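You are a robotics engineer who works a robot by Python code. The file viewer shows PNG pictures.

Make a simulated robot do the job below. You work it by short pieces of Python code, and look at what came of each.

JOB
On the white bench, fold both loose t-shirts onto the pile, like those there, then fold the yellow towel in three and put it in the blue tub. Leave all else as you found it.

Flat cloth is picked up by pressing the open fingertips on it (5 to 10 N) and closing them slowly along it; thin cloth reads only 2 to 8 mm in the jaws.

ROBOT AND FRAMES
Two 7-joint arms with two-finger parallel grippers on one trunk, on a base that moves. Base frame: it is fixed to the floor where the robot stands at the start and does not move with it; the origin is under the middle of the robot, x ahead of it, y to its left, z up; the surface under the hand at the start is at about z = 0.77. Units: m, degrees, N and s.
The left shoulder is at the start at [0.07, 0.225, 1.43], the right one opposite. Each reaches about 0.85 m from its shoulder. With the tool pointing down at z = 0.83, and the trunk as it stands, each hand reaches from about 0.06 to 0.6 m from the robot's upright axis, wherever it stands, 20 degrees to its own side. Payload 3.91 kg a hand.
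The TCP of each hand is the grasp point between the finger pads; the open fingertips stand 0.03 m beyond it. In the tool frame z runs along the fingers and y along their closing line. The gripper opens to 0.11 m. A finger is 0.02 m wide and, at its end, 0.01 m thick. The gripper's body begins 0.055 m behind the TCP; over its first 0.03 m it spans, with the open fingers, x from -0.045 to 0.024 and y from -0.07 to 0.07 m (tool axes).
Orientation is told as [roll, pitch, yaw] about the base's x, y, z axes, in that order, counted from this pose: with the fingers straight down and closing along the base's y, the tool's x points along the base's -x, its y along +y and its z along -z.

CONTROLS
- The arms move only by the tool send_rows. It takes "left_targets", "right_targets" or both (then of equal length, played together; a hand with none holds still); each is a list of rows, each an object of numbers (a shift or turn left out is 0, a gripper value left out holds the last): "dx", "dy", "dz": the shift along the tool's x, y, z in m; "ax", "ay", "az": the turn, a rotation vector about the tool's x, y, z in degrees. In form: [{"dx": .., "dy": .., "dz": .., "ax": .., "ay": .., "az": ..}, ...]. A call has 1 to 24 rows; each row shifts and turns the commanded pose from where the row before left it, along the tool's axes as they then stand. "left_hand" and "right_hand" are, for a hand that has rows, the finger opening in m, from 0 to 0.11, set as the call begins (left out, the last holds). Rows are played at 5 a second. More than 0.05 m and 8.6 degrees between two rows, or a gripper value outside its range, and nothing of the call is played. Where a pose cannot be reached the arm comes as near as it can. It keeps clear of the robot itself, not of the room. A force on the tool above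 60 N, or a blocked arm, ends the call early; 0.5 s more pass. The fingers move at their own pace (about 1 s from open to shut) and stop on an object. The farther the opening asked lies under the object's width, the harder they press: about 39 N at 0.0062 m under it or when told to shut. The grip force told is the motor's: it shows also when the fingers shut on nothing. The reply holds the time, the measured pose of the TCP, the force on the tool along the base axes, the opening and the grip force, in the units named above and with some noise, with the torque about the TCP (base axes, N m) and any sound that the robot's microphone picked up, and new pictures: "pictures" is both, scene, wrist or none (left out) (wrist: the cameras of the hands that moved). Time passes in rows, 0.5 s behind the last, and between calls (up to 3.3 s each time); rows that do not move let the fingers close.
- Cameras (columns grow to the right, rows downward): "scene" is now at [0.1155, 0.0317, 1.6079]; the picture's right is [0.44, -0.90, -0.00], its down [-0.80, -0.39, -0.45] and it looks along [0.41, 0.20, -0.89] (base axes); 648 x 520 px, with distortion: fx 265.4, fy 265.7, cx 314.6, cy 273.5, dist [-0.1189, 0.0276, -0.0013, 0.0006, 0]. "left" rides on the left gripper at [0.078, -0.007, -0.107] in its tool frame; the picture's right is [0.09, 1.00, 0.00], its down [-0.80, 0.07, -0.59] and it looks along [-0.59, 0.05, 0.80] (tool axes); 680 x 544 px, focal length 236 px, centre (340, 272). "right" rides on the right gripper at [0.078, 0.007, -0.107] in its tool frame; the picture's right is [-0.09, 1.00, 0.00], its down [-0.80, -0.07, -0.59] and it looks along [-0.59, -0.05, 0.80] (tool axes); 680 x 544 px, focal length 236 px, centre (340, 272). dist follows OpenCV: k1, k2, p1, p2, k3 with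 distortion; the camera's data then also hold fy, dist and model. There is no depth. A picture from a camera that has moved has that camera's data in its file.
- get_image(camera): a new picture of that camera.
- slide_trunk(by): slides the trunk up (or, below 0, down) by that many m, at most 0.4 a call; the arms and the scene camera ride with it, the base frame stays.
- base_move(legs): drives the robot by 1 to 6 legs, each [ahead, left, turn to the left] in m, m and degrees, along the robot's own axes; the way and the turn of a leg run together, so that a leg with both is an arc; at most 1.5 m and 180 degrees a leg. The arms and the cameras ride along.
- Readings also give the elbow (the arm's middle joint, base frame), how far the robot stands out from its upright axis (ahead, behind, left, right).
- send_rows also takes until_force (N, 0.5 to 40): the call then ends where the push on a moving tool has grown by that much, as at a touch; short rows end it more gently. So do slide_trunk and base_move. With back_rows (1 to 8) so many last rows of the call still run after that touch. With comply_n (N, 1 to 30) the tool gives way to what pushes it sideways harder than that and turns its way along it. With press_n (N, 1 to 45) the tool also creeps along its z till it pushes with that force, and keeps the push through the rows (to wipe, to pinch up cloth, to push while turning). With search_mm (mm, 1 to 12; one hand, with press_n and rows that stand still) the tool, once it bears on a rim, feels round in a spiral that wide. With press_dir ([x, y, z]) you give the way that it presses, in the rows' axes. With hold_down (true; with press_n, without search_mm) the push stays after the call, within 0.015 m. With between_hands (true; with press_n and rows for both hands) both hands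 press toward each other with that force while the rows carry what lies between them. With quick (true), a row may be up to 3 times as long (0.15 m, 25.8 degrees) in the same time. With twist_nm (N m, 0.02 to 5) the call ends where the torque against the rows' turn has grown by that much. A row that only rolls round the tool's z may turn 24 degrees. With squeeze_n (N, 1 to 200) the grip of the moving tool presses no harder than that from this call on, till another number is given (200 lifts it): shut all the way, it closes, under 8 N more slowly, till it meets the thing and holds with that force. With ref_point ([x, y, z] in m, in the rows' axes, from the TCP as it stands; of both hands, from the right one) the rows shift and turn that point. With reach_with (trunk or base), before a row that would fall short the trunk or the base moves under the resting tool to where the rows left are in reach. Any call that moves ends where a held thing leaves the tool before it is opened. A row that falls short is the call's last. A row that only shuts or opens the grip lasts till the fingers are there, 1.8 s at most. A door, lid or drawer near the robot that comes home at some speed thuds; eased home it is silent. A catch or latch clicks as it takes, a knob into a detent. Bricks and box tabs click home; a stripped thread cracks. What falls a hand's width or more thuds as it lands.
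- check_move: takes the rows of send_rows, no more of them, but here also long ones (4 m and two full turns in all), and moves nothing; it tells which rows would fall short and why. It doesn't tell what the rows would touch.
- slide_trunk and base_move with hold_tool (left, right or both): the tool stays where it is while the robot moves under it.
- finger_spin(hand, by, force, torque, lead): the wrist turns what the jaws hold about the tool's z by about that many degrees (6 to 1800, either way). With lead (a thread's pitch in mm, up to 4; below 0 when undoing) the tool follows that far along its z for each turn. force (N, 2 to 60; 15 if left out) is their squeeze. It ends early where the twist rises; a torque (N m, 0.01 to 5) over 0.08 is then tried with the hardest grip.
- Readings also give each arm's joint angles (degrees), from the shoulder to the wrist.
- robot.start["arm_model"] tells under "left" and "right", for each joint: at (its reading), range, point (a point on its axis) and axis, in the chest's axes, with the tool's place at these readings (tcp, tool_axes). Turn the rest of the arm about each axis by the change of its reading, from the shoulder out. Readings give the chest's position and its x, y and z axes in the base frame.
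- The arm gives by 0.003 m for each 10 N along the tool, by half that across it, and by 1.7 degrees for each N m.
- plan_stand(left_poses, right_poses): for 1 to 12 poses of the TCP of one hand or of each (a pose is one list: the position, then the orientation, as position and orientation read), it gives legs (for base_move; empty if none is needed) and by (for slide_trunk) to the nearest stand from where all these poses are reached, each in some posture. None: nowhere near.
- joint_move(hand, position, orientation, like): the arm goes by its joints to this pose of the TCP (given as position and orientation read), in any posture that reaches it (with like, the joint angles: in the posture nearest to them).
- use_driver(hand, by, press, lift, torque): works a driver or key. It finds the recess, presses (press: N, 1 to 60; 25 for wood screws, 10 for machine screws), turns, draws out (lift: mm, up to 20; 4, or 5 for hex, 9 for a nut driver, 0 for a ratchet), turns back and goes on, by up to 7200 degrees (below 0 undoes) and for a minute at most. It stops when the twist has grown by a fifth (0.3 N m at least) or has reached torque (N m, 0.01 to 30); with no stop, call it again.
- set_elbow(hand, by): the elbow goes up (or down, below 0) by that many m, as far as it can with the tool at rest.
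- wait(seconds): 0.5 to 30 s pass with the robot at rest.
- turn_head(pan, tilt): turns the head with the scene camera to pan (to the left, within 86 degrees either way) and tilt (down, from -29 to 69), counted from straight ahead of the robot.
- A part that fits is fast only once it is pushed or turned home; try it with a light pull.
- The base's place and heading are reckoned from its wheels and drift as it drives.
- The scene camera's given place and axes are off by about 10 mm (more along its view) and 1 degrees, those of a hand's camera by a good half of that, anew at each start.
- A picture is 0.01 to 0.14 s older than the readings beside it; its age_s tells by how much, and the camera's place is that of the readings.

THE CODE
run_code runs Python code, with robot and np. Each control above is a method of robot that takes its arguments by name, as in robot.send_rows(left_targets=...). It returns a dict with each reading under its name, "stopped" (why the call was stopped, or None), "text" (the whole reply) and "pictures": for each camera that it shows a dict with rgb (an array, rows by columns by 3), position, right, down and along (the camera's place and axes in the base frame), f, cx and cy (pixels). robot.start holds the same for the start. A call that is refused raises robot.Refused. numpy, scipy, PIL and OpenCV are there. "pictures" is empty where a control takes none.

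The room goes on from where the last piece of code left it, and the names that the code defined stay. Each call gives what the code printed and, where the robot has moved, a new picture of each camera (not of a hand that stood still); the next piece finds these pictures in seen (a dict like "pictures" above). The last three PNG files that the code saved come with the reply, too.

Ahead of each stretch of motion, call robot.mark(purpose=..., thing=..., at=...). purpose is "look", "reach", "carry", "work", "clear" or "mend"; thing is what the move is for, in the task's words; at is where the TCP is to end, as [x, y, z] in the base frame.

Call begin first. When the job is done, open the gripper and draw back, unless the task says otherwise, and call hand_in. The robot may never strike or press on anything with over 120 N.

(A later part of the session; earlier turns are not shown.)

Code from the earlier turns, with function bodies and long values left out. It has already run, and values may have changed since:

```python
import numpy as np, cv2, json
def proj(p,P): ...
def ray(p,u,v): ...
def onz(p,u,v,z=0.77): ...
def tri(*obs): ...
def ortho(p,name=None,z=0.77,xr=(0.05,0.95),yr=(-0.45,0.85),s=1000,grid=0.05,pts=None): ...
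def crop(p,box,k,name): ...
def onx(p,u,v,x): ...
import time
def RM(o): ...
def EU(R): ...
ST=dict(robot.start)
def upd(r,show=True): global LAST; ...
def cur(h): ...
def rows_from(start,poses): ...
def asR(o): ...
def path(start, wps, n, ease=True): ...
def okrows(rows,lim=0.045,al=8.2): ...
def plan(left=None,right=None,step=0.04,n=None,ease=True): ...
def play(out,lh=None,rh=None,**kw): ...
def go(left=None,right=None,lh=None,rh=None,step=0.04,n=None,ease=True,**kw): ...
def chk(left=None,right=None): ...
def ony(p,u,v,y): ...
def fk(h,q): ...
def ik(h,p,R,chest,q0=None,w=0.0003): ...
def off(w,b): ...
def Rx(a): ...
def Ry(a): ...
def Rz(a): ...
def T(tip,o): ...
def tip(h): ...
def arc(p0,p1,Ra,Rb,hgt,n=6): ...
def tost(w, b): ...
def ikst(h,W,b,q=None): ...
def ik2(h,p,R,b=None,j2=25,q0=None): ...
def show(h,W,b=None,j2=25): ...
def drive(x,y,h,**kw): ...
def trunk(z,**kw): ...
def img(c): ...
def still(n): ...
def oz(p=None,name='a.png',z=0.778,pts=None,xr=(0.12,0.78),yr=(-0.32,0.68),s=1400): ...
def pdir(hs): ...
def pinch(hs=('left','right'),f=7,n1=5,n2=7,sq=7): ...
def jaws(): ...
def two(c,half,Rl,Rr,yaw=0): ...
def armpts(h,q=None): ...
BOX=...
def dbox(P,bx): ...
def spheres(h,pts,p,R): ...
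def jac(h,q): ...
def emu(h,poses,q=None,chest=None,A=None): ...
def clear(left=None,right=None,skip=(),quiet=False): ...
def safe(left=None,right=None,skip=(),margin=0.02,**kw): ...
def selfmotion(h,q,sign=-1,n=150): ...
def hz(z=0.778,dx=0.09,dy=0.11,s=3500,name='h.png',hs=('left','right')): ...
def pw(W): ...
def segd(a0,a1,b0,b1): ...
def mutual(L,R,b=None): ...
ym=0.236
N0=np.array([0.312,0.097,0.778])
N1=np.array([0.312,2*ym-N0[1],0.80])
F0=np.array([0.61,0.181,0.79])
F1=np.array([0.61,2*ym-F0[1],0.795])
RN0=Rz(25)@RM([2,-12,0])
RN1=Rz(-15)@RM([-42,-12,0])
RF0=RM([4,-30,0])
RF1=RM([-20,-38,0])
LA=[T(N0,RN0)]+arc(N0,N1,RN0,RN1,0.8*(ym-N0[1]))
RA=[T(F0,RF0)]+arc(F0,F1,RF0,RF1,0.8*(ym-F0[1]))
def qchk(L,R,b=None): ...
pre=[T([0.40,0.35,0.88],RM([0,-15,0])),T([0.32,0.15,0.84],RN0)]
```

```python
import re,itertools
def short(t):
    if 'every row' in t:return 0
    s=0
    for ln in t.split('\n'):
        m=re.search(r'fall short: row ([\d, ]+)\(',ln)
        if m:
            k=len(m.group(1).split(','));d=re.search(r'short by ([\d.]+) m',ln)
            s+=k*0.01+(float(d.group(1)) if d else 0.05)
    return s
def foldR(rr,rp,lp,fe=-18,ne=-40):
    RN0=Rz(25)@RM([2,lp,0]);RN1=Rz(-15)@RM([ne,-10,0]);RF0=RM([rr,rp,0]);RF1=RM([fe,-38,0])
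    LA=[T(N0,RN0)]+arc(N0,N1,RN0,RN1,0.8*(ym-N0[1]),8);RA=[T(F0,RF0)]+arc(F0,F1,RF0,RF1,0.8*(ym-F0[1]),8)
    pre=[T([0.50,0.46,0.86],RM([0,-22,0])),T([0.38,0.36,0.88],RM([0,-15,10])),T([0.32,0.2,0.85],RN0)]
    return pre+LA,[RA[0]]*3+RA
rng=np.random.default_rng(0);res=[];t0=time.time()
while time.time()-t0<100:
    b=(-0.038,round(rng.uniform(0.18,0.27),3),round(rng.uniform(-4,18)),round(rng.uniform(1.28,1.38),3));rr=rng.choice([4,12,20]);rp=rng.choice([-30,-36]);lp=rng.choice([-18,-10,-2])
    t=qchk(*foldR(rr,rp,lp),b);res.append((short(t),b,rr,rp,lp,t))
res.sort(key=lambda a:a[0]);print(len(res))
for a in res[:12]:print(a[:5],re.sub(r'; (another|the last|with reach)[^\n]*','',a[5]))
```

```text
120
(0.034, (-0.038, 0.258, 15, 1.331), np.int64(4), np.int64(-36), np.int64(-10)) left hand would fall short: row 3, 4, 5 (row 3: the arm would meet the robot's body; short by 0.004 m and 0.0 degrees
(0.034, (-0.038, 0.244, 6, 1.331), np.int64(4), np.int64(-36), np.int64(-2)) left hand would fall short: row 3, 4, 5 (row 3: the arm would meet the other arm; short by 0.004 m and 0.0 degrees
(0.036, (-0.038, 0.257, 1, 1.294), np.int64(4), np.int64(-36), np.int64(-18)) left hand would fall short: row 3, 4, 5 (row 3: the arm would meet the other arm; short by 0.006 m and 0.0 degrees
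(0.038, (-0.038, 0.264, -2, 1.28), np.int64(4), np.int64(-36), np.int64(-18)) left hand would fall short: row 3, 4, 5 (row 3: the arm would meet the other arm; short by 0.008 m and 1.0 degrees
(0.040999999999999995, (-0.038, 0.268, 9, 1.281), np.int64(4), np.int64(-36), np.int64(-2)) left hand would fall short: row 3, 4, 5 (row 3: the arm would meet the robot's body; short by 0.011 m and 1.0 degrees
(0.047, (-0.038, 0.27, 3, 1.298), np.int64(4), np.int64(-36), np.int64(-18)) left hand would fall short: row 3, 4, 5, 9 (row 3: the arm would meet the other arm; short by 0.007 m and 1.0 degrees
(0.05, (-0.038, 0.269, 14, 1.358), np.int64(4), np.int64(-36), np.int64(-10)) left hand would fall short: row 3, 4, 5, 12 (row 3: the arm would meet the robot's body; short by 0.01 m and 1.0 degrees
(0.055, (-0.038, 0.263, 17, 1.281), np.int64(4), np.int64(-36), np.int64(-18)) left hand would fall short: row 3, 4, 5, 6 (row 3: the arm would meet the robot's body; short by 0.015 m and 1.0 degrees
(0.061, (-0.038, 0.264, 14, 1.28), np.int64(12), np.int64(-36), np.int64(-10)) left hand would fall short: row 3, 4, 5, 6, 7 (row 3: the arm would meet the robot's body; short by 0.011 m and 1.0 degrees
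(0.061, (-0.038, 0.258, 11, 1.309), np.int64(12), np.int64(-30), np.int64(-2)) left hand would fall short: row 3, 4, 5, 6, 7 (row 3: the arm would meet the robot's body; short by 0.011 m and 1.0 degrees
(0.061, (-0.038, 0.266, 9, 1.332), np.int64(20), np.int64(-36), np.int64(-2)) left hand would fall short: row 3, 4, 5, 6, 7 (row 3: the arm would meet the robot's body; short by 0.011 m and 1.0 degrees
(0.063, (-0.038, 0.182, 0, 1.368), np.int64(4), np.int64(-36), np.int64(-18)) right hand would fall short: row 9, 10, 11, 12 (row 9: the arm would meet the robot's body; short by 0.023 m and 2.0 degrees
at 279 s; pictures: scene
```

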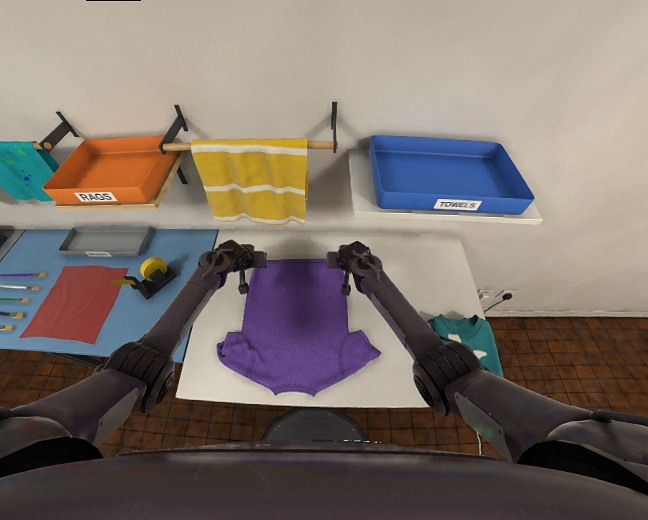

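```python
def cl(t):return re.sub(r'; (another|the last|with reach)[^\n]*','',t).replace('\n',' | ')
res=[];t0=time.time()
while time.time()-t0<80:
    b=(-0.038,round(rng.uniform(0.17,0.215),3),round(rng.uniform(-3,12)),round(rng.uniform(1.29,1.39),3));rr=rng.choice([4,12]);rp=rng.choice([-32,-38]);lp=rng.choice([-22,-16,-10]);fe=rng.choice([-5,-12]);ne=rng.choice([-30,-40])
    t=qchk(*foldR(rr,rp,lp,fe,ne),b);res.append((short(t),b,int(rr),int(rp),int(lp),int(fe),int(ne),t))
res.sort(key=lambda a:a[0]);print(len(res))
for a in res[:14]:print(a[:7],cl(a[7]))
```

```text
86
(0.028999999999999998, (-0.038, 0.197, 2, 1.364), 4, -38, -22, -5, -40) right hand would fall short: row 11, 12 (row 11: the arm would meet the robot's body; short by 0.009 m and 1.0 degrees
(0.032, (-0.038, 0.172, 12, 1.372), 4, -32, -22, -5, -40) left hand would fall short: row 4 (row 4: the arm would meet the robot's body; short by 0.009 m and 0.0 degrees | right hand would fall short: row 12 (row 12: the arm would meet the robot's body; short by 0.003 m and 0.0 degrees
(0.039, (-0.038, 0.181, 0, 1.353), 12, -32, -16, -5, -40) right hand would fall short: row 11, 12 (row 11: the arm would meet the robot's body; short by 0.019 m and 2.0 degrees
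(0.04, (-0.038, 0.192, 4, 1.372), 12, -32, -16, -12, -40) right hand would fall short: row 11, 12 (row 11: the arm is stretched; short by 0.02 m and 3.0 degrees
(0.04, (-0.038, 0.199, 1, 1.366), 4, -32, -22, -12, -30) right hand would fall short: row 10, 11, 12 (row 10: the arm would meet the robot's body; short by 0.01 m and 1.0 degrees
(0.040999999999999995, (-0.038, 0.195, 0, 1.367), 12, -32, -22, -12, -40) right hand would fall short: row 10, 11, 12 (row 10: the arm is stretched; short by 0.011 m and 2.0 degrees
(0.046, (-0.038, 0.188, 2, 1.313), 4, -38, -16, -5, -30) left hand would fall short: row 9, 10 (row 9: the arm would meet the robot's body; short by 0.007 m and 1.0 degrees | right hand would fall short: row 12 (row 12: the arm would meet the robot's body; short by 0.009 m and 1.0 degrees
(0.046, (-0.038, 0.181, 9, 1.374), 12, -32, -22, -12, -30) left hand would fall short: row 4 (row 4: the arm would meet the robot's body; short by 0.007 m and 0.0 degrees | right hand would fall short: row 11, 12 (row 11: the arm is stretched; short by 0.009 m and 1.0 degrees
(0.049, (-0.038, 0.18, -1, 1.365), 4, -38, -16, -5, -30) right hand would fall short: row 10, 11, 12 (row 10: the arm would meet the robot's body; short by 0.019 m and 1.0 degrees
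(0.049, (-0.038, 0.189, 1, 1.372), 12, -38, -16, -12, -30) right hand would fall short: row 10, 11, 12 (row 10: the arm would meet the robot's body; short by 0.019 m and 3.0 degrees
(0.05, (-0.038, 0.189, 1, 1.388), 4, -38, -16, -5, -30) right hand would fall short: row 10, 11, 12 (row 10: the arm would meet the robot's body; short by 0.02 m and 2.0 degrees
(0.05, (-0.038, 0.178, 4, 1.389), 12, -32, -22, -12, -30) right hand would fall short: row 10, 11, 12 (row 10: the arm would meet the robot's body; short by 0.02 m and 3.0 degrees
(0.05, (-0.038, 0.185, 3, 1.377), 4, -32, -22, -12, -30) right hand would fall short: row 10, 11, 12 (row 10: the arm would meet the robot's body; short by 0.02 m and 2.0 degrees
(0.05, (-0.038, 0.177, 1, 1.358), 4, -38, -22, -12, -40) right hand would fall short: row 10, 11, 12 (row 10: the arm would meet the robot's body; short by 0.02 m and 2.0 degrees
at 279 s; pictures: scene
```

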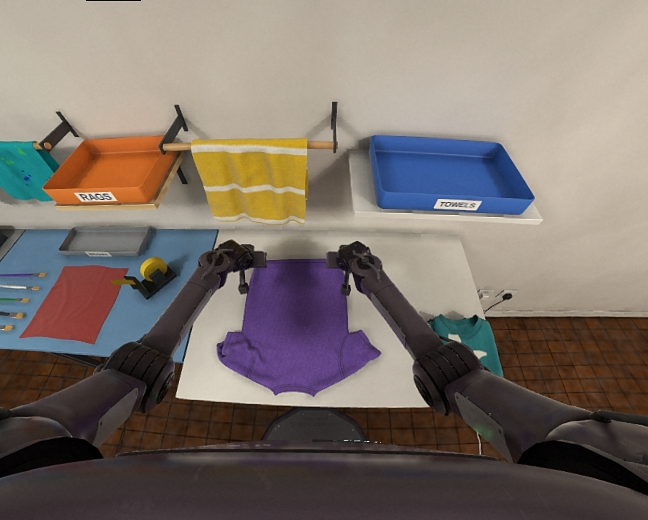

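```python
robot.mark(purpose='clear',thing='purple t-shirt left hem corner',at=[0.56,0.47,0.87])
upd(robot.send_rows(left_targets=still(1),left_hand=0.038),show=False)
robot.mark(purpose='reach',thing='purple t-shirt right sleeve',at=[0.305,0.09,0.83])
RN0=Rz(25)@RM([2,-18,0])
r=safe([T([0.60,0.468,0.815],RM([-4,-30,0])),T([0.52,0.43,0.86],RM([0,-24,5])),T([0.36,0.30,0.86],Rz(18)@RM([0,-18,0]))],None,lh=0.038)
drive(-0.038,0.188,2,hold_tool='right')
print(tip('left'),tip('right'))
print(cl(qchk([T([0.318,0.15,0.835],RN0),T([0.314,0.098,0.803],RN0),T(N0,RN0)],None)))
ps=img('scene');oz(ps,'a.png',xr=(0.1,0.75))
```

```text
clear left {'towel': (0.037, 'body', 0)} q end [  8.  19. -55. 102.   5. -86.  69.]
t=282.9 stop=None
  l p[0.35  0.298 0.889] o[  0. -18.  18.] F[-1.  -2.1 -2.7] gap 0.0378 gf 0
  r p[0.595 0.179 0.815] o[  4. -30.   0.] F[0.9 1.  0.1] gap 0.0031 gf 39
  left joints allow a turn about the tool's z of: [360.0, -190.0] | stops so far: 1
t=285.3 stop=None
  l p[0.354 0.232 0.889] o[  0. -18.  20.] F[-2.3 -2.1  0. ] gap 0.0378 gf 0
  r p[0.596 0.178 0.815] o[  4. -30.   0.] F[ 0.  -0.9  0.2] gap 0.0031 gf 39
  stops so far: 1
  base [-0.0361, 0.1879, 2.0] chest [-0.0307, 0.1872, 1.3652]
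[0.363 0.235 0.86 ] [0.611 0.18  0.789]
left hand would fall short: row 1, 2, 3 (row 1: the arm would meet the other arm; short by 0.023 m and 1.0 degrees
at 285 s; pictures: scene, left, a.png
```

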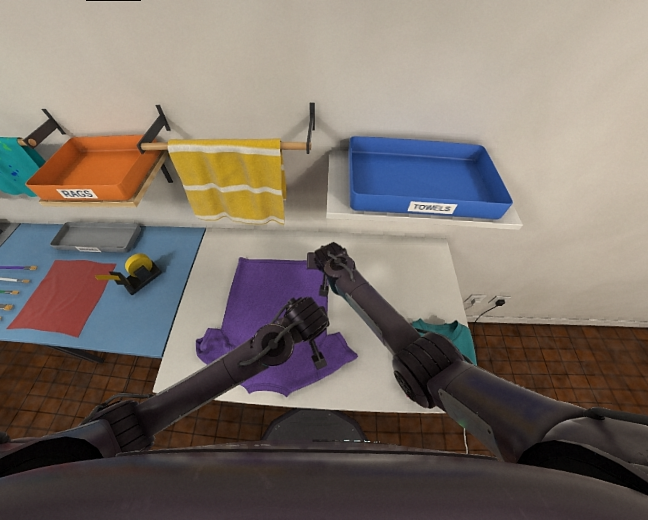

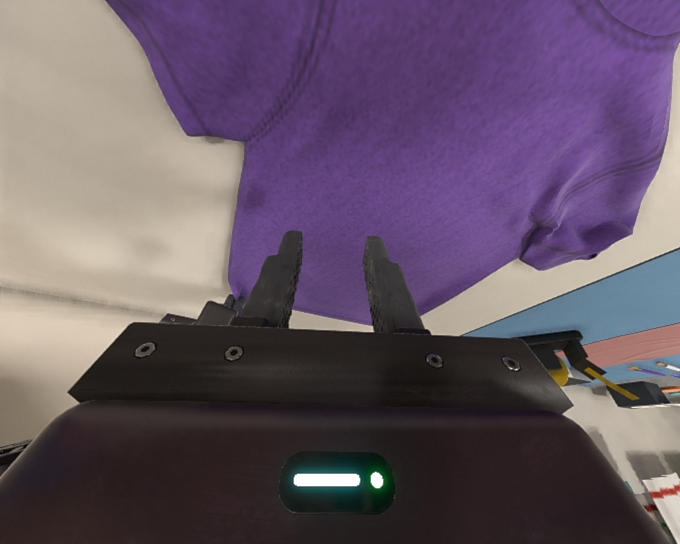

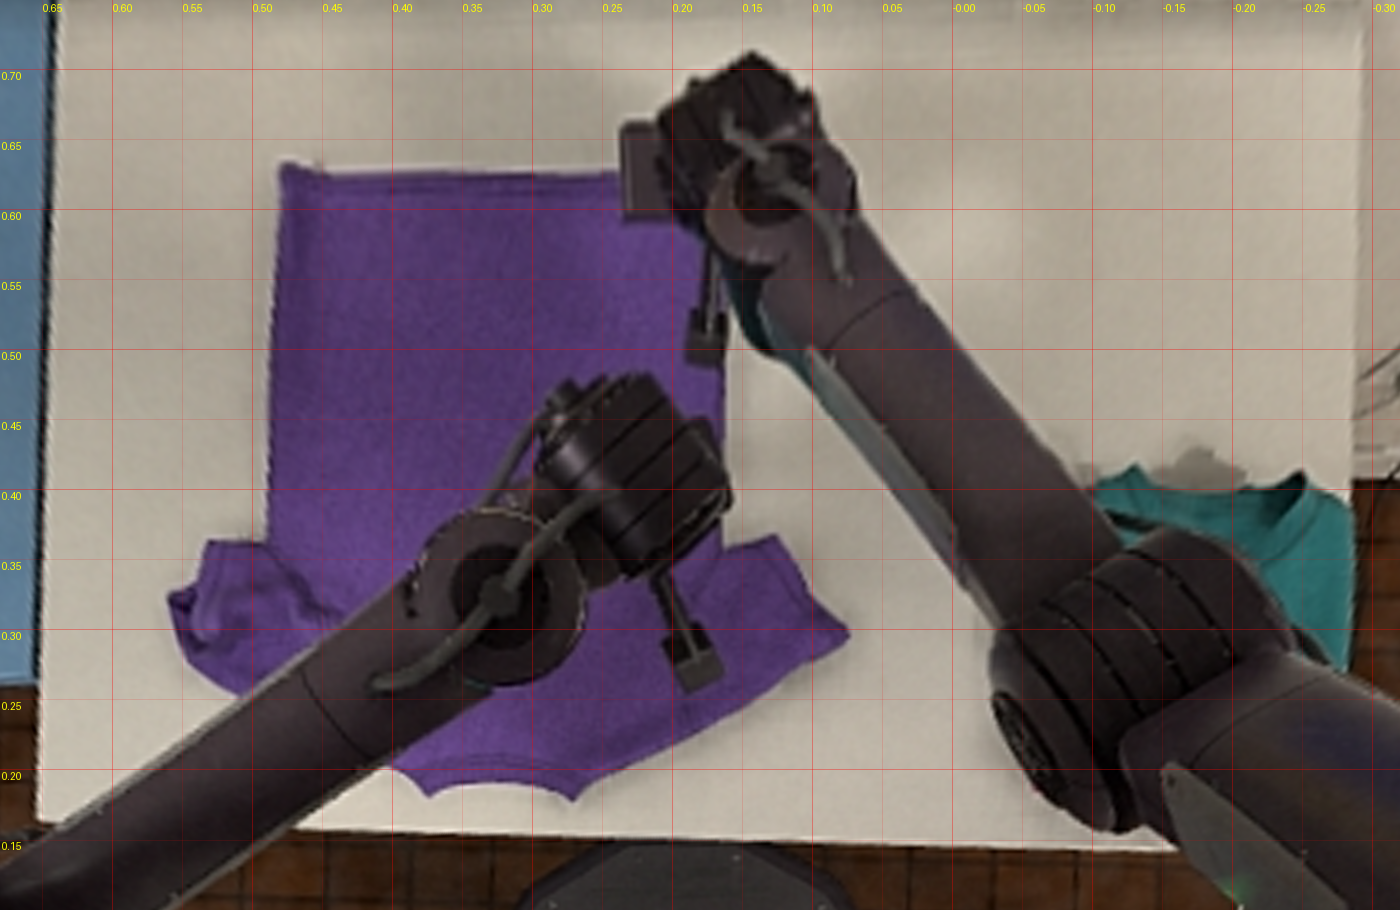

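```python
print(ST['right_joint angles'],ST['right_elbow'],ST['left_joint angles'],ST['left_elbow'])
print(armpts('right')[3:]);
E=emu('left',path(cur('left'),[T(N0,RN0)],10,False));print(E[-1][0].round(0),E[-1][1][3:])
for j2 in(-10,0,10,20,30,45):
    q,e,pts=ik2('right',*cur('right'),None,j2,ST['right_joint angles']);A=E[-1][1][3:];B=pts[3:]
    d=min(segd(A[i],A[i+1],B[j],B[j+1]) for i in range(len(A)-1) for j in range(len(B)-1))
    print(q.round(0),pts[3],pts[4],round(d,3),'shelf',[round(dbox(c,BOX['shelf'])-r,3) for c,r,n in spheres('right',pts,*cur('right'))[:4]])
```

```text
[28.9, -6.6, -29.8, 42.9, 4.7, -43.4, 28.0] [0.199, 0.013, 1.114] [8.1, 18.9, -56.2, 102.4, 7.2, -86.2, 68.0] [0.076, 0.497, 1.081]
[[0.201 0.013 1.113]
 [0.435 0.135 1.004]
 [0.501 0.163 0.981]
 [0.528 0.167 0.933]]
[ 16.  -3. -77.  70.  15. -81.  84.] [[0.119 0.38  1.08 ]
 [0.212 0.123 0.998]
 [0.254 0.061 0.987]
 [0.268 0.07  0.935]]
[ 30.  -9. -24.  39.   8. -42.  21.] [0.199 0.028 1.119] [0.435 0.142 1.004] 0.095 shelf [np.float64(0.246), np.float64(0.041), np.float64(0.032), np.float64(0.093)]
[ 35.  -1. -44.  40.  -7. -42.  50.] [ 0.222 -0.007  1.128] [0.448 0.122 1.009] 0.112 shelf [np.float64(0.223), np.float64(0.028), np.float64(0.032), np.float64(0.093)]
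[ 43.   2. -63.  38. -18. -37.  75.] [ 0.25  -0.023  1.151] [0.464 0.116 1.023] 0.142 shelf [np.float64(0.196), np.float64(0.007), np.float64(0.032), np.float64(0.093)]
[ 45.   3. -69.  37. -21. -35.  83.] [ 0.259 -0.024  1.16 ] [0.469 0.117 1.027] 0.152 shelf [np.float64(0.189), np.float64(0.0), np.float64(0.032), np.float64(0.093)]
[ 46.   3. -71.  37. -22. -35.  85.] [ 0.261 -0.024  1.162] [0.47  0.117 1.028] 0.155 shelf [np.float64(0.187), np.float64(-0.002), np.float64(0.032), np.float64(0.093)]
[ 47.   3. -72.  37. -22. -34.  87.] [ 0.263 -0.024  1.164] [0.471 0.118 1.029] 0.156 shelf [np.float64(0.185), np.float64(-0.003), np.float64(0.032), np.float64(0.093)]
at 285 s; pictures: none, as the robot has not moved
```

```python
N0=np.array([0.312,0.094,0.778])
for yw in(10,0,-10,-20):
  for lp in(-18,-26,-34):
    Rn_=Rz(yw)@RM([2,lp,0])
    print(yw,lp,cl(qchk([T(N0+[0,0.03,0.05],Rn_),T(N0+[0,0,0.025],Rn_),T(N0,Rn_)],None)))
```

```text
10 -18 left hand would fall short: row 1, 2, 3 (row 1: the arm would meet the other arm; short by 0.028 m and 2.0 degrees
10 -26 every row is in reach
10 -34 every row is in reach
0 -18 left hand would fall short: row 2 (row 2: the arm would meet the other arm; short by 0.032 m and 0.0 degrees
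0 -26 every row is in reach
0 -34 every row is in reach
-10 -18 every row is in reach
-10 -26 every row is in reach
-10 -34 every row is in reach
-20 -18 every row is in reach
-20 -26 every row is in reach
-20 -34 every row is in reach
at 285 s; pictures: scene
```

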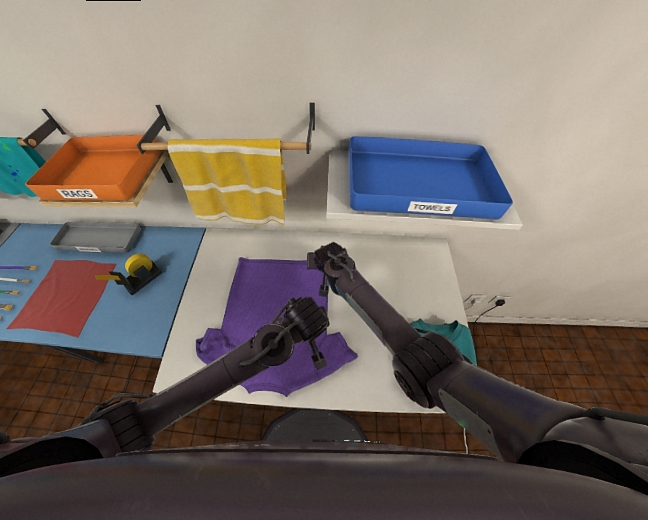

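```python
RN0=Rz(4)@RM([3,-27,0]);N0=np.array([0.320,0.094,0.779])
Ls1=[T(N0+[0,0.012,0.04],RM([-3,-27,0])),T([0.318,0.14,0.858],RM([-10,-25,0])),T([0.316,0.19,0.876],RM([-18,-22,0]))]
Rs1=[T([0.61,0.183,0.797],RM([2,-33,0])),T([0.61,0.188,0.805],RM([-2,-35,0])),T([0.61,0.196,0.811],RM([-6,-36,0]))]
pre=[T(N0+[0,0.04,0.055],RN0),T(N0+[0,0,0.024],RN0)]
print(cl(qchk(pre+[T(N0,RN0)]+Ls1,[cur('right')]*3+Rs1)))
robot.mark(purpose='reach',thing='purple t-shirt right sleeve',at=[0.306,0.092,0.83])
r=safe(pre,None,lh=0.044)
hz(hs=('left',));print(tip('left'))
```

```text
every row is in reach
 clear left {'pile': (0.043, 'body', 29)} q end [ 25.   4. -91.  79.  12. -80.  81.]
t=287.3 stop=None
  l p[0.307 0.091 0.829] o[  3. -27.   4.] F[-0.1  0.7 -1.3] gap 0.0438 gf 0
  r p[0.596 0.177 0.815] o[  4. -30.   0.] F[ 0.2 -0.7  0.1] gap 0.0031 gf 39
  left joints allow a turn about the tool's z of: [110.0, -110.0] | stops so far: 1
[0.32  0.094 0.802]
at 287 s; pictures: scene, left, h.png
```

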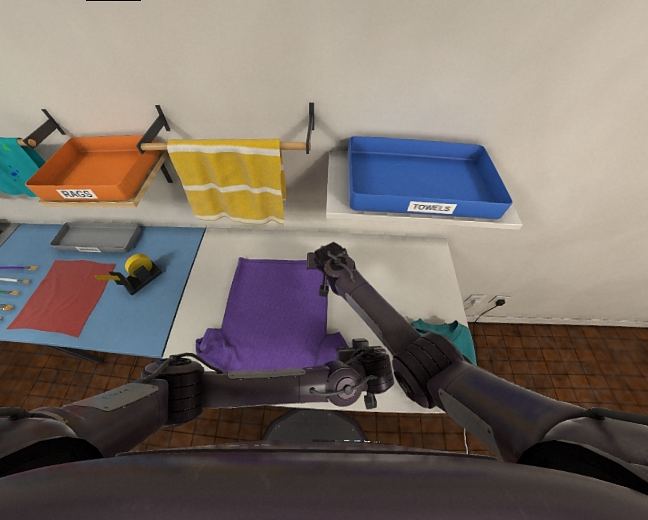

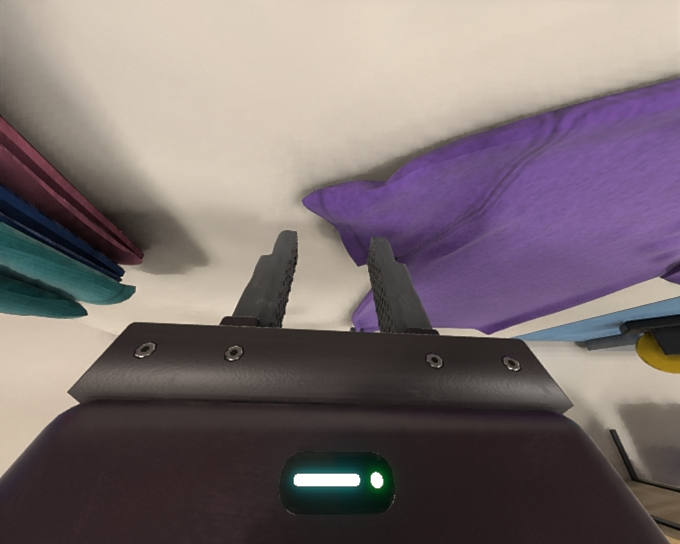

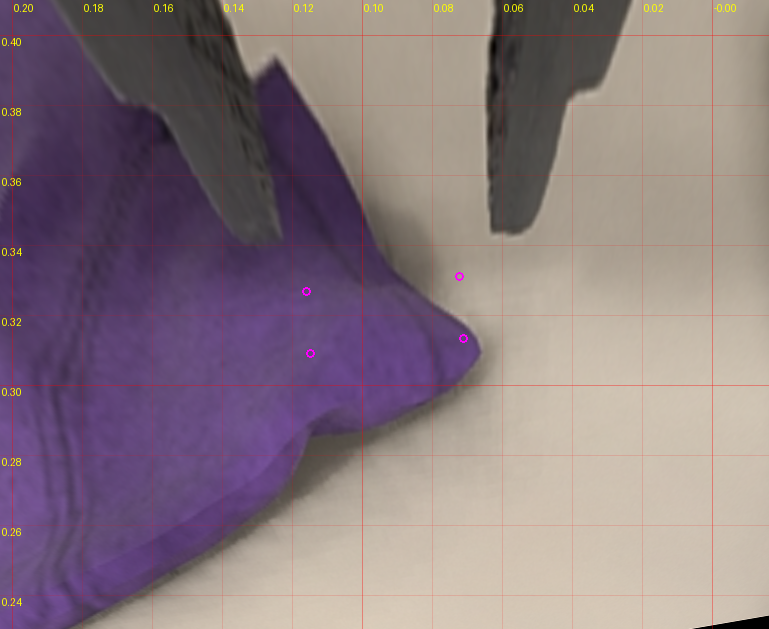

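```python
N0=np.array([0.316,0.088,0.781])
print(cl(qchk([T(N0,RN0)],None)))
robot.mark(purpose='reach',thing='purple t-shirt right sleeve',at=[0.302,0.086,0.806])
r=go([T(N0,RN0)],None,n=3)
pinch(('left',))
jaws()
```

```text
every row is in reach
t=288.5 stop=None
  l p[0.302 0.085 0.808] o[  3. -27.   4.] F[-2.9 -1.2  0.7] gap 0.0438 gf 0
  r p[0.596 0.177 0.815] o[  4. -30.   0.] F[ 0.3 -0.8  0.1] gap 0.0031 gf 39
  left joints allow a turn about the tool's z of: [110.0, -100.0] | stops so far: 1
t=289.7 stop=None
  l p[0.302 0.086 0.803] o[  3. -27.   4.] F[-3.5  0.9  6.3] gap 0.0436 gf 0
  r p[0.595 0.177 0.815] o[  4. -30.   0.] F[ 0.3 -0.8  0. ] gap 0.0031 gf 39
  left joints allow a turn about the tool's z of: [110.0, -90.0] | stops so far: 1
  tips [array([0.315, 0.088, 0.776])]
t=294.1 stop=None
  l p[0.302 0.085 0.803] o[  3. -27.   4.] F[-0.8 -1.9  7.2] gap 0.0034 gf 17
  r p[0.596 0.177 0.815] o[  4. -30.   0.] F[ 0.3 -0.7 -0.3] gap 0.0031 gf 38
  left joints allow a turn about the tool's z of: [110.0, -90.0] | stops so far: 1
  tips [array([0.316, 0.088, 0.776])]
at 294 s; pictures: scene, left, j.png
```

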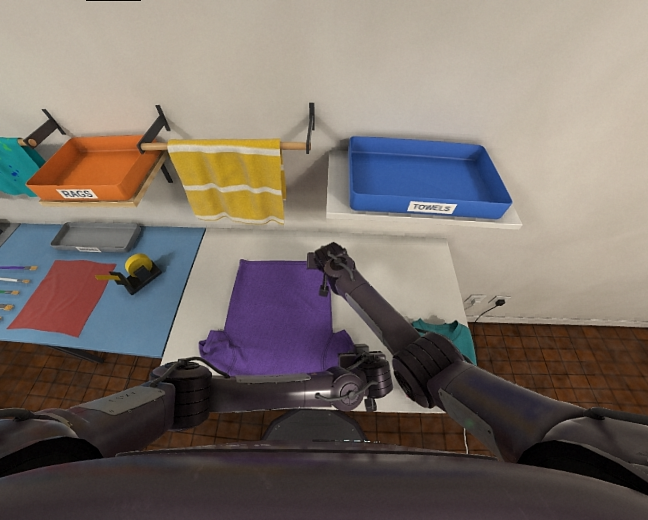

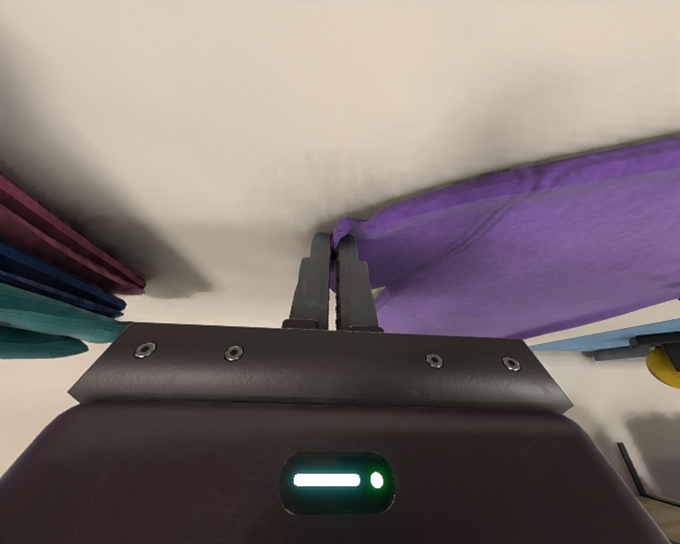

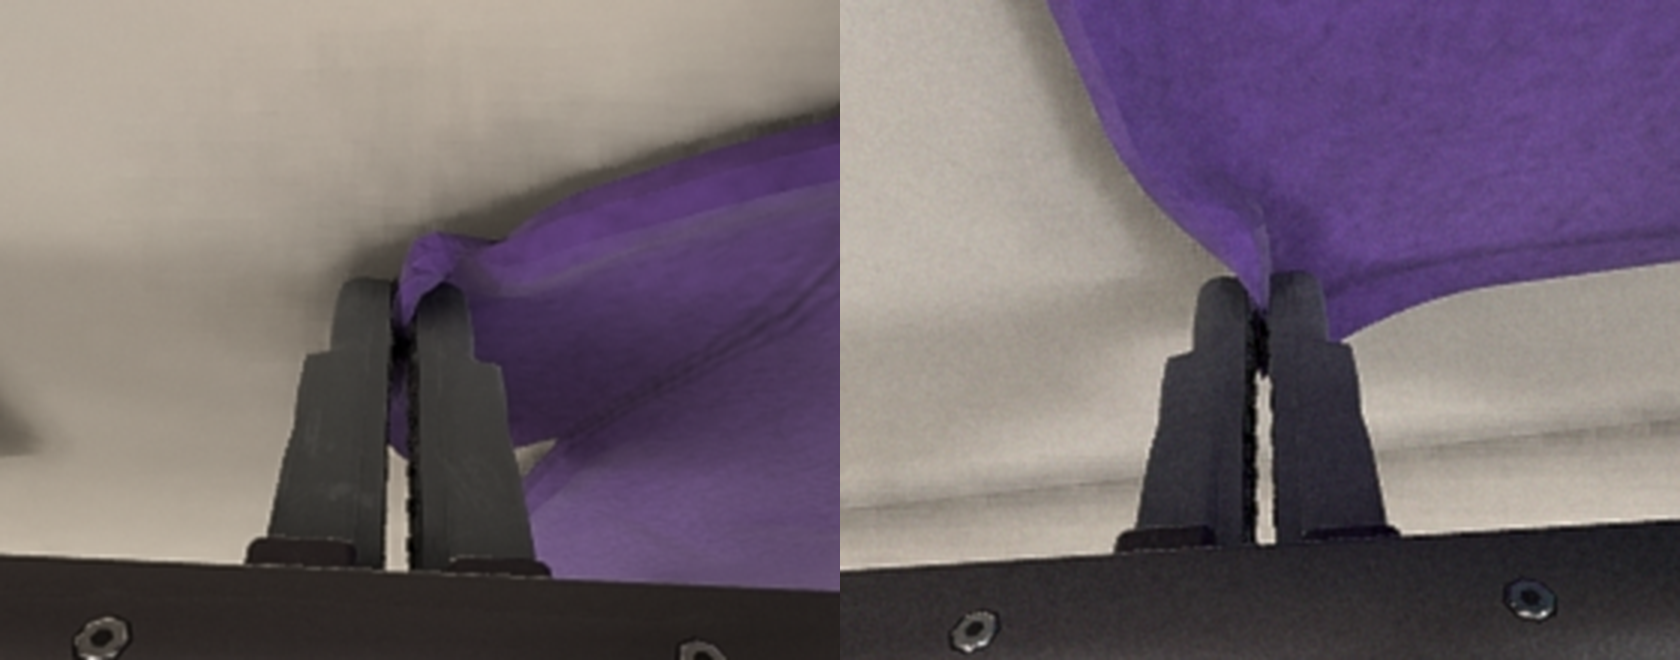

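```python
ps=img('scene');oz(ps,'a.png',xr=(0.1,0.75),yr=(0.0,0.65),s=1800)
```

```text
at 294 s; pictures: a.png
```

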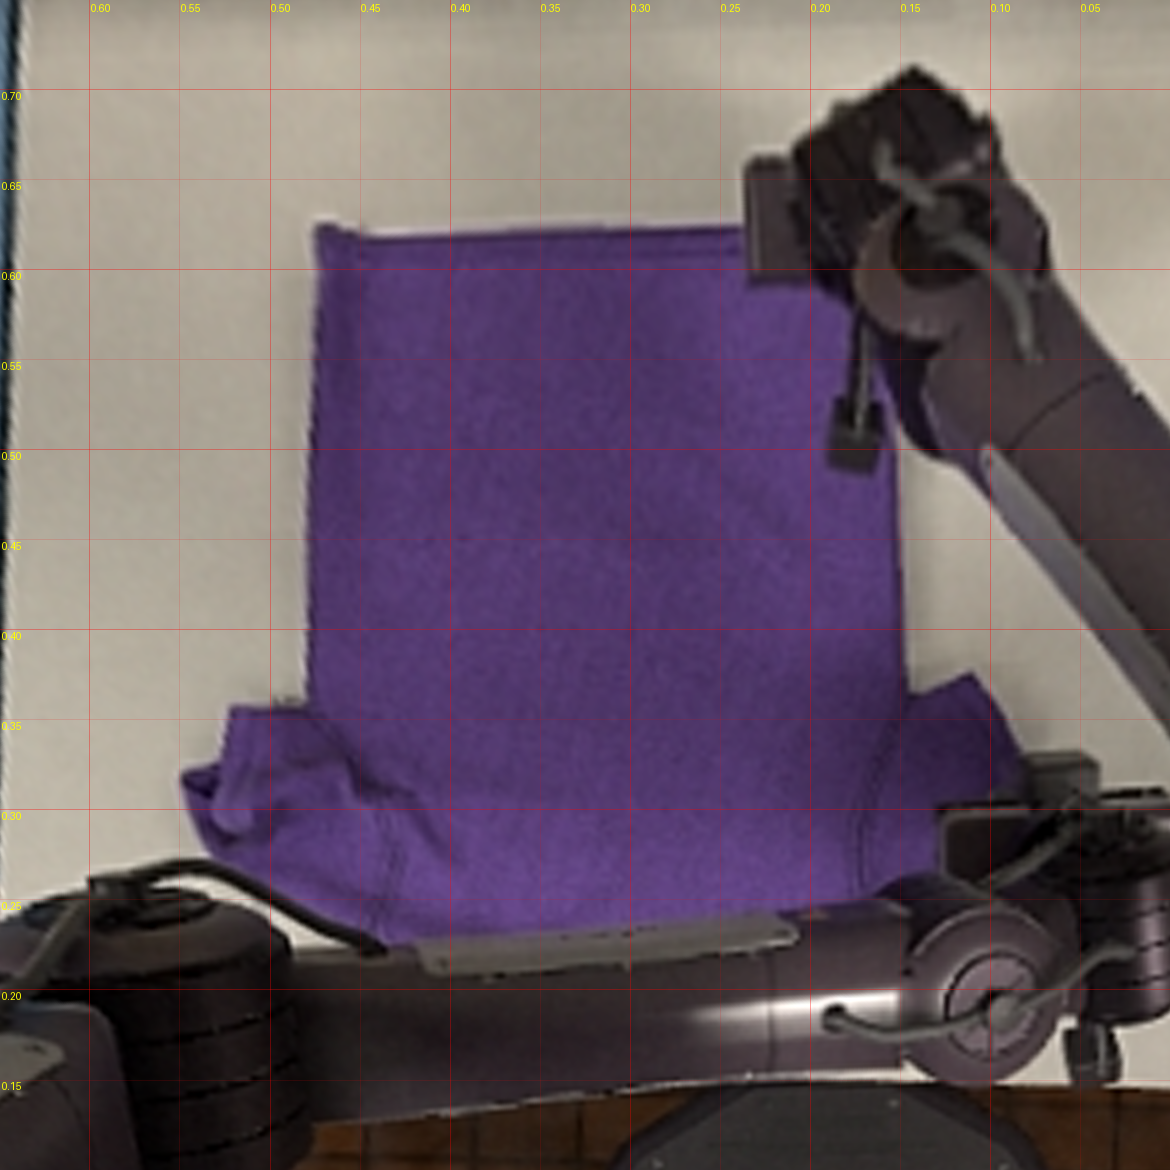

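```python
robot.mark(purpose='work',thing='purple t-shirt: fold the right side in',at=[0.30,0.375,0.825])
Ls1=[T([0.316,0.10,0.815],RM([-3,-27,0])),T([0.315,0.135,0.856],RM([-10,-25,0])),T([0.313,0.18,0.876],RM([-18,-22,0]))]
Rs1=[T([0.61,0.183,0.797],RM([2,-33,0])),T([0.61,0.188,0.805],RM([-2,-35,0])),T([0.61,0.195,0.811],RM([-6,-36,0]))]
r=safe(Ls1,Rs1,n=8,lh=0.0,rh=0.0,squeeze_n=30)
drive(-0.036,0.266,2)
print(tip('left'),tip('right'))
Ls3=[T([0.309,0.305,0.862],RM([-29,-19,0])),T([0.306,0.34,0.832],RM([-36,-16,0])),T([0.305,0.356,0.802],RM([-40,-15,0]))]
Rs3=[T([0.609,0.278,0.807],RM([-12,-37,0])),T([0.608,0.283,0.802],RM([-17,-38,0])),T([0.607,0.286,0.797],RM([-20,-38,0]))]
print(cl(qchk(Ls3,Rs3)));clear(Ls3,Rs3)
ps=img('scene');oz(ps,'a.png',xr=(0.1,0.75),yr=(0.0,0.65),s=1800)
```

```text
clear left {'pile': (0.038, 'body', 0)} q end [  1.  29. -52. 114. -21. -61.  76.]
 clear right {'shelf': (0.032, 'j6', 22), 'towel': (0.045, 'body', 28)} q end [ 31. -11. -43.  38.  23. -45.  29.]
t=296.9 stop=None
  l p[0.303 0.191 0.9  ] o[-18. -22.   0.] F[-1.7 -1.1  0.4] gap 0.0029 gf 40
  r p[0.592 0.199 0.835] o[ -6. -36.   0.] F[ 0.8  0.4 -0.1] gap 0.0030 gf 39
  left joints allow a turn about the tool's z of: [200.0, -90.0] | right joints allow a turn about the tool's z of: [0.0, -330.0] | stops so far: 1
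t=299.5 stop=None
  l p[0.303 0.268 0.9  ] o[-18. -22.   0.] F[-2.4 -2.3  0.2] gap 0.0029 gf 38
  r p[0.592 0.276 0.836] o[ -6. -36.  -0.] F[0.4 0.3 1.1] gap 0.0030 gf 39
  stops so far: 1
  base [-0.0328, 0.2592, 1.7] chest [-0.0311, 0.2652, 1.3653]
[0.313 0.259 0.874] [0.609 0.272 0.811]
right hand would fall short: row 2, 3 (row 2: the arm is stretched; short by 0.005 m and 3.0 degrees
 clear left {'bench': (0.04, 'body', 29)} q end [ -6.  40. -33.  96. -42. -12.  76.]
 clear right {'shelf': (0.044, 'j5', 26), 'towel': (-0.003, 'j7', 26), 'bench': (0.051, 'body', 29)} q end [ 44. -11. -79.  30.   0. -63.  79.]
at 300 s; pictures: scene, right, left, a.png
```

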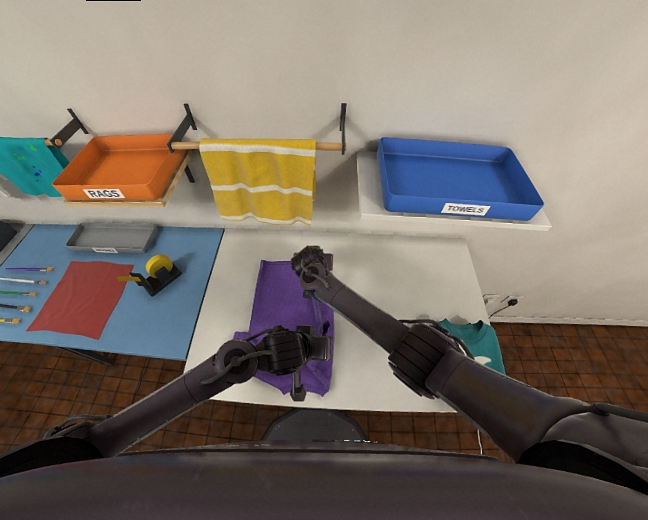

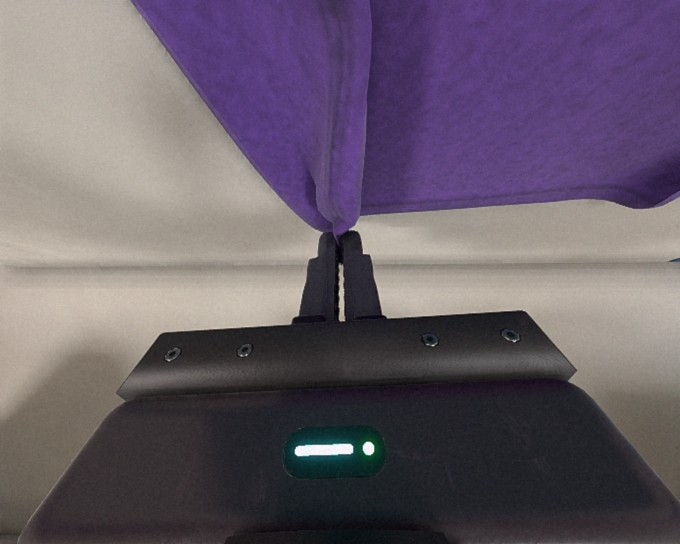

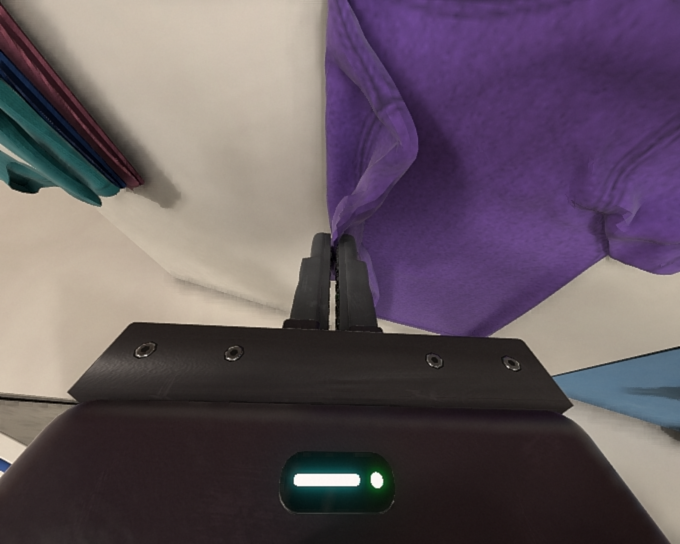

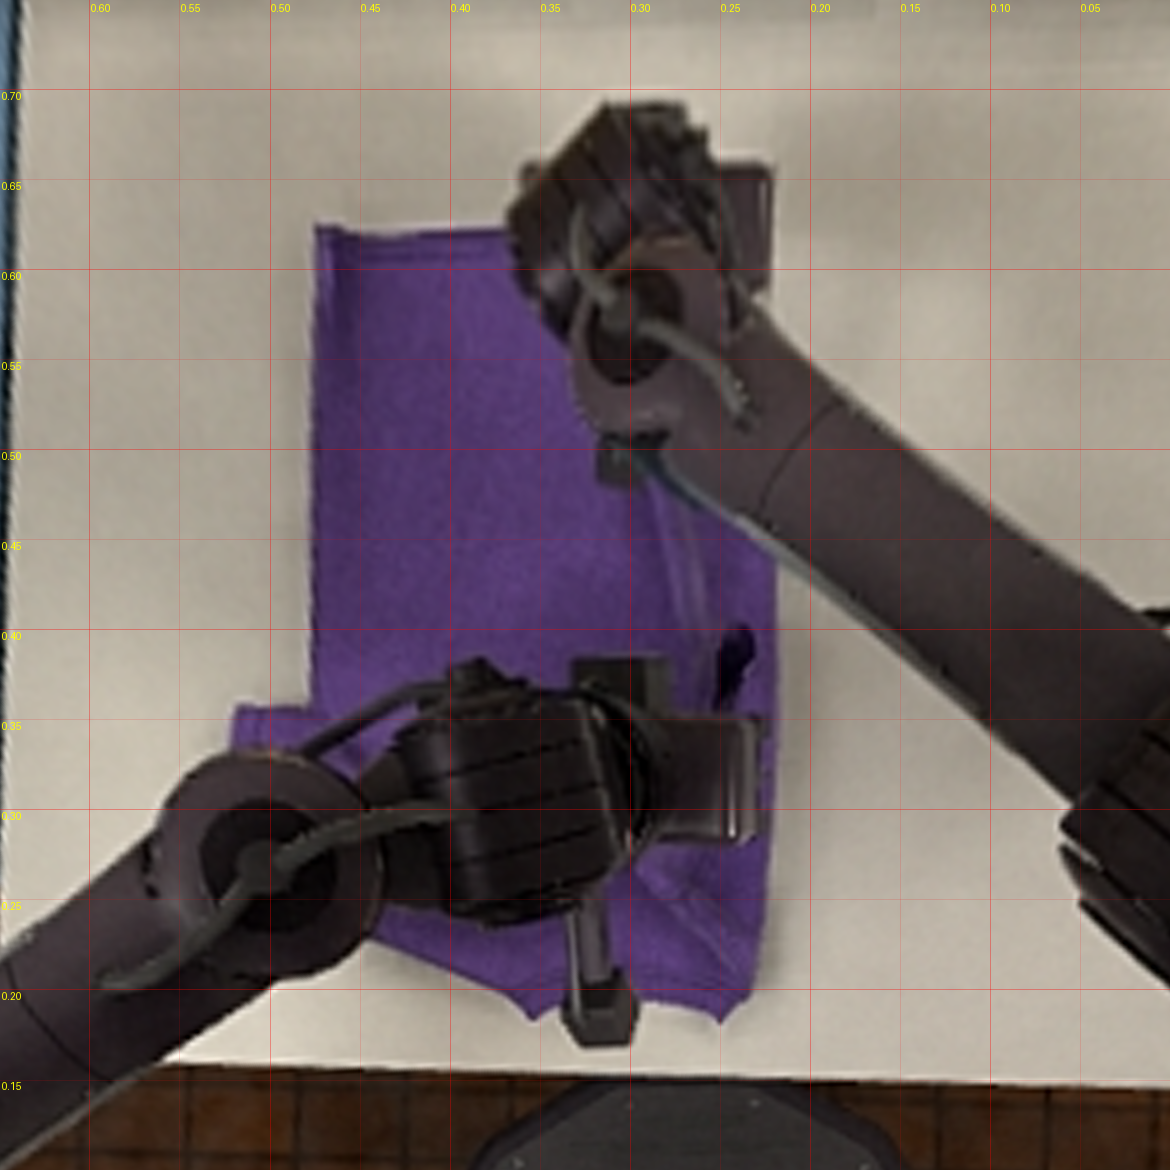

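```python
Ls3=[T([0.309,0.305,0.862],RM([-29,-19,0])),T([0.306,0.338,0.832],RM([-36,-16,0])),T([0.305,0.353,0.803],RM([-40,-15,0]))]
Rs3=[T([0.608,0.277,0.807],RM([-9,-38,0])),T([0.607,0.281,0.802],RM([-11,-40,0])),T([0.606,0.284,0.797],RM([-13,-41,0]))]
r=safe(Ls3,Rs3,n=8,lh=0.0,rh=0.0,squeeze_n=30)
ps=img('scene');oz(ps,'a.png',xr=(0.1,0.75),yr=(0.0,0.65),s=1800);jaws()
```

```text
clear left {'bench': (0.041, 'body', 29)} q end [ -6.  40. -33.  96. -42. -12.  77.]
 clear right {'towel': (0.046, 'body', 0), 'bench': (0.051, 'cam', 29)} q end [ 40. -20. -60.  15.  23. -42.  50.]
t=303.1 stop=None
  l p[0.299 0.372 0.825] o[-40. -15.   0.] F[-1.2 -3.3  1.9] gap 0.0029 gf 39
  r p[0.587 0.291 0.819] o[-13. -41.   0.] F[0.8 0.8 3.1] gap 0.0029 gf 39
  left joints allow a turn about the tool's z of: [280.0, -130.0] | right joints allow a turn about the tool's z of: [0.0, -70.0] | stops so far: 1
at 303 s; pictures: scene, right, left, a.png, j.png
```

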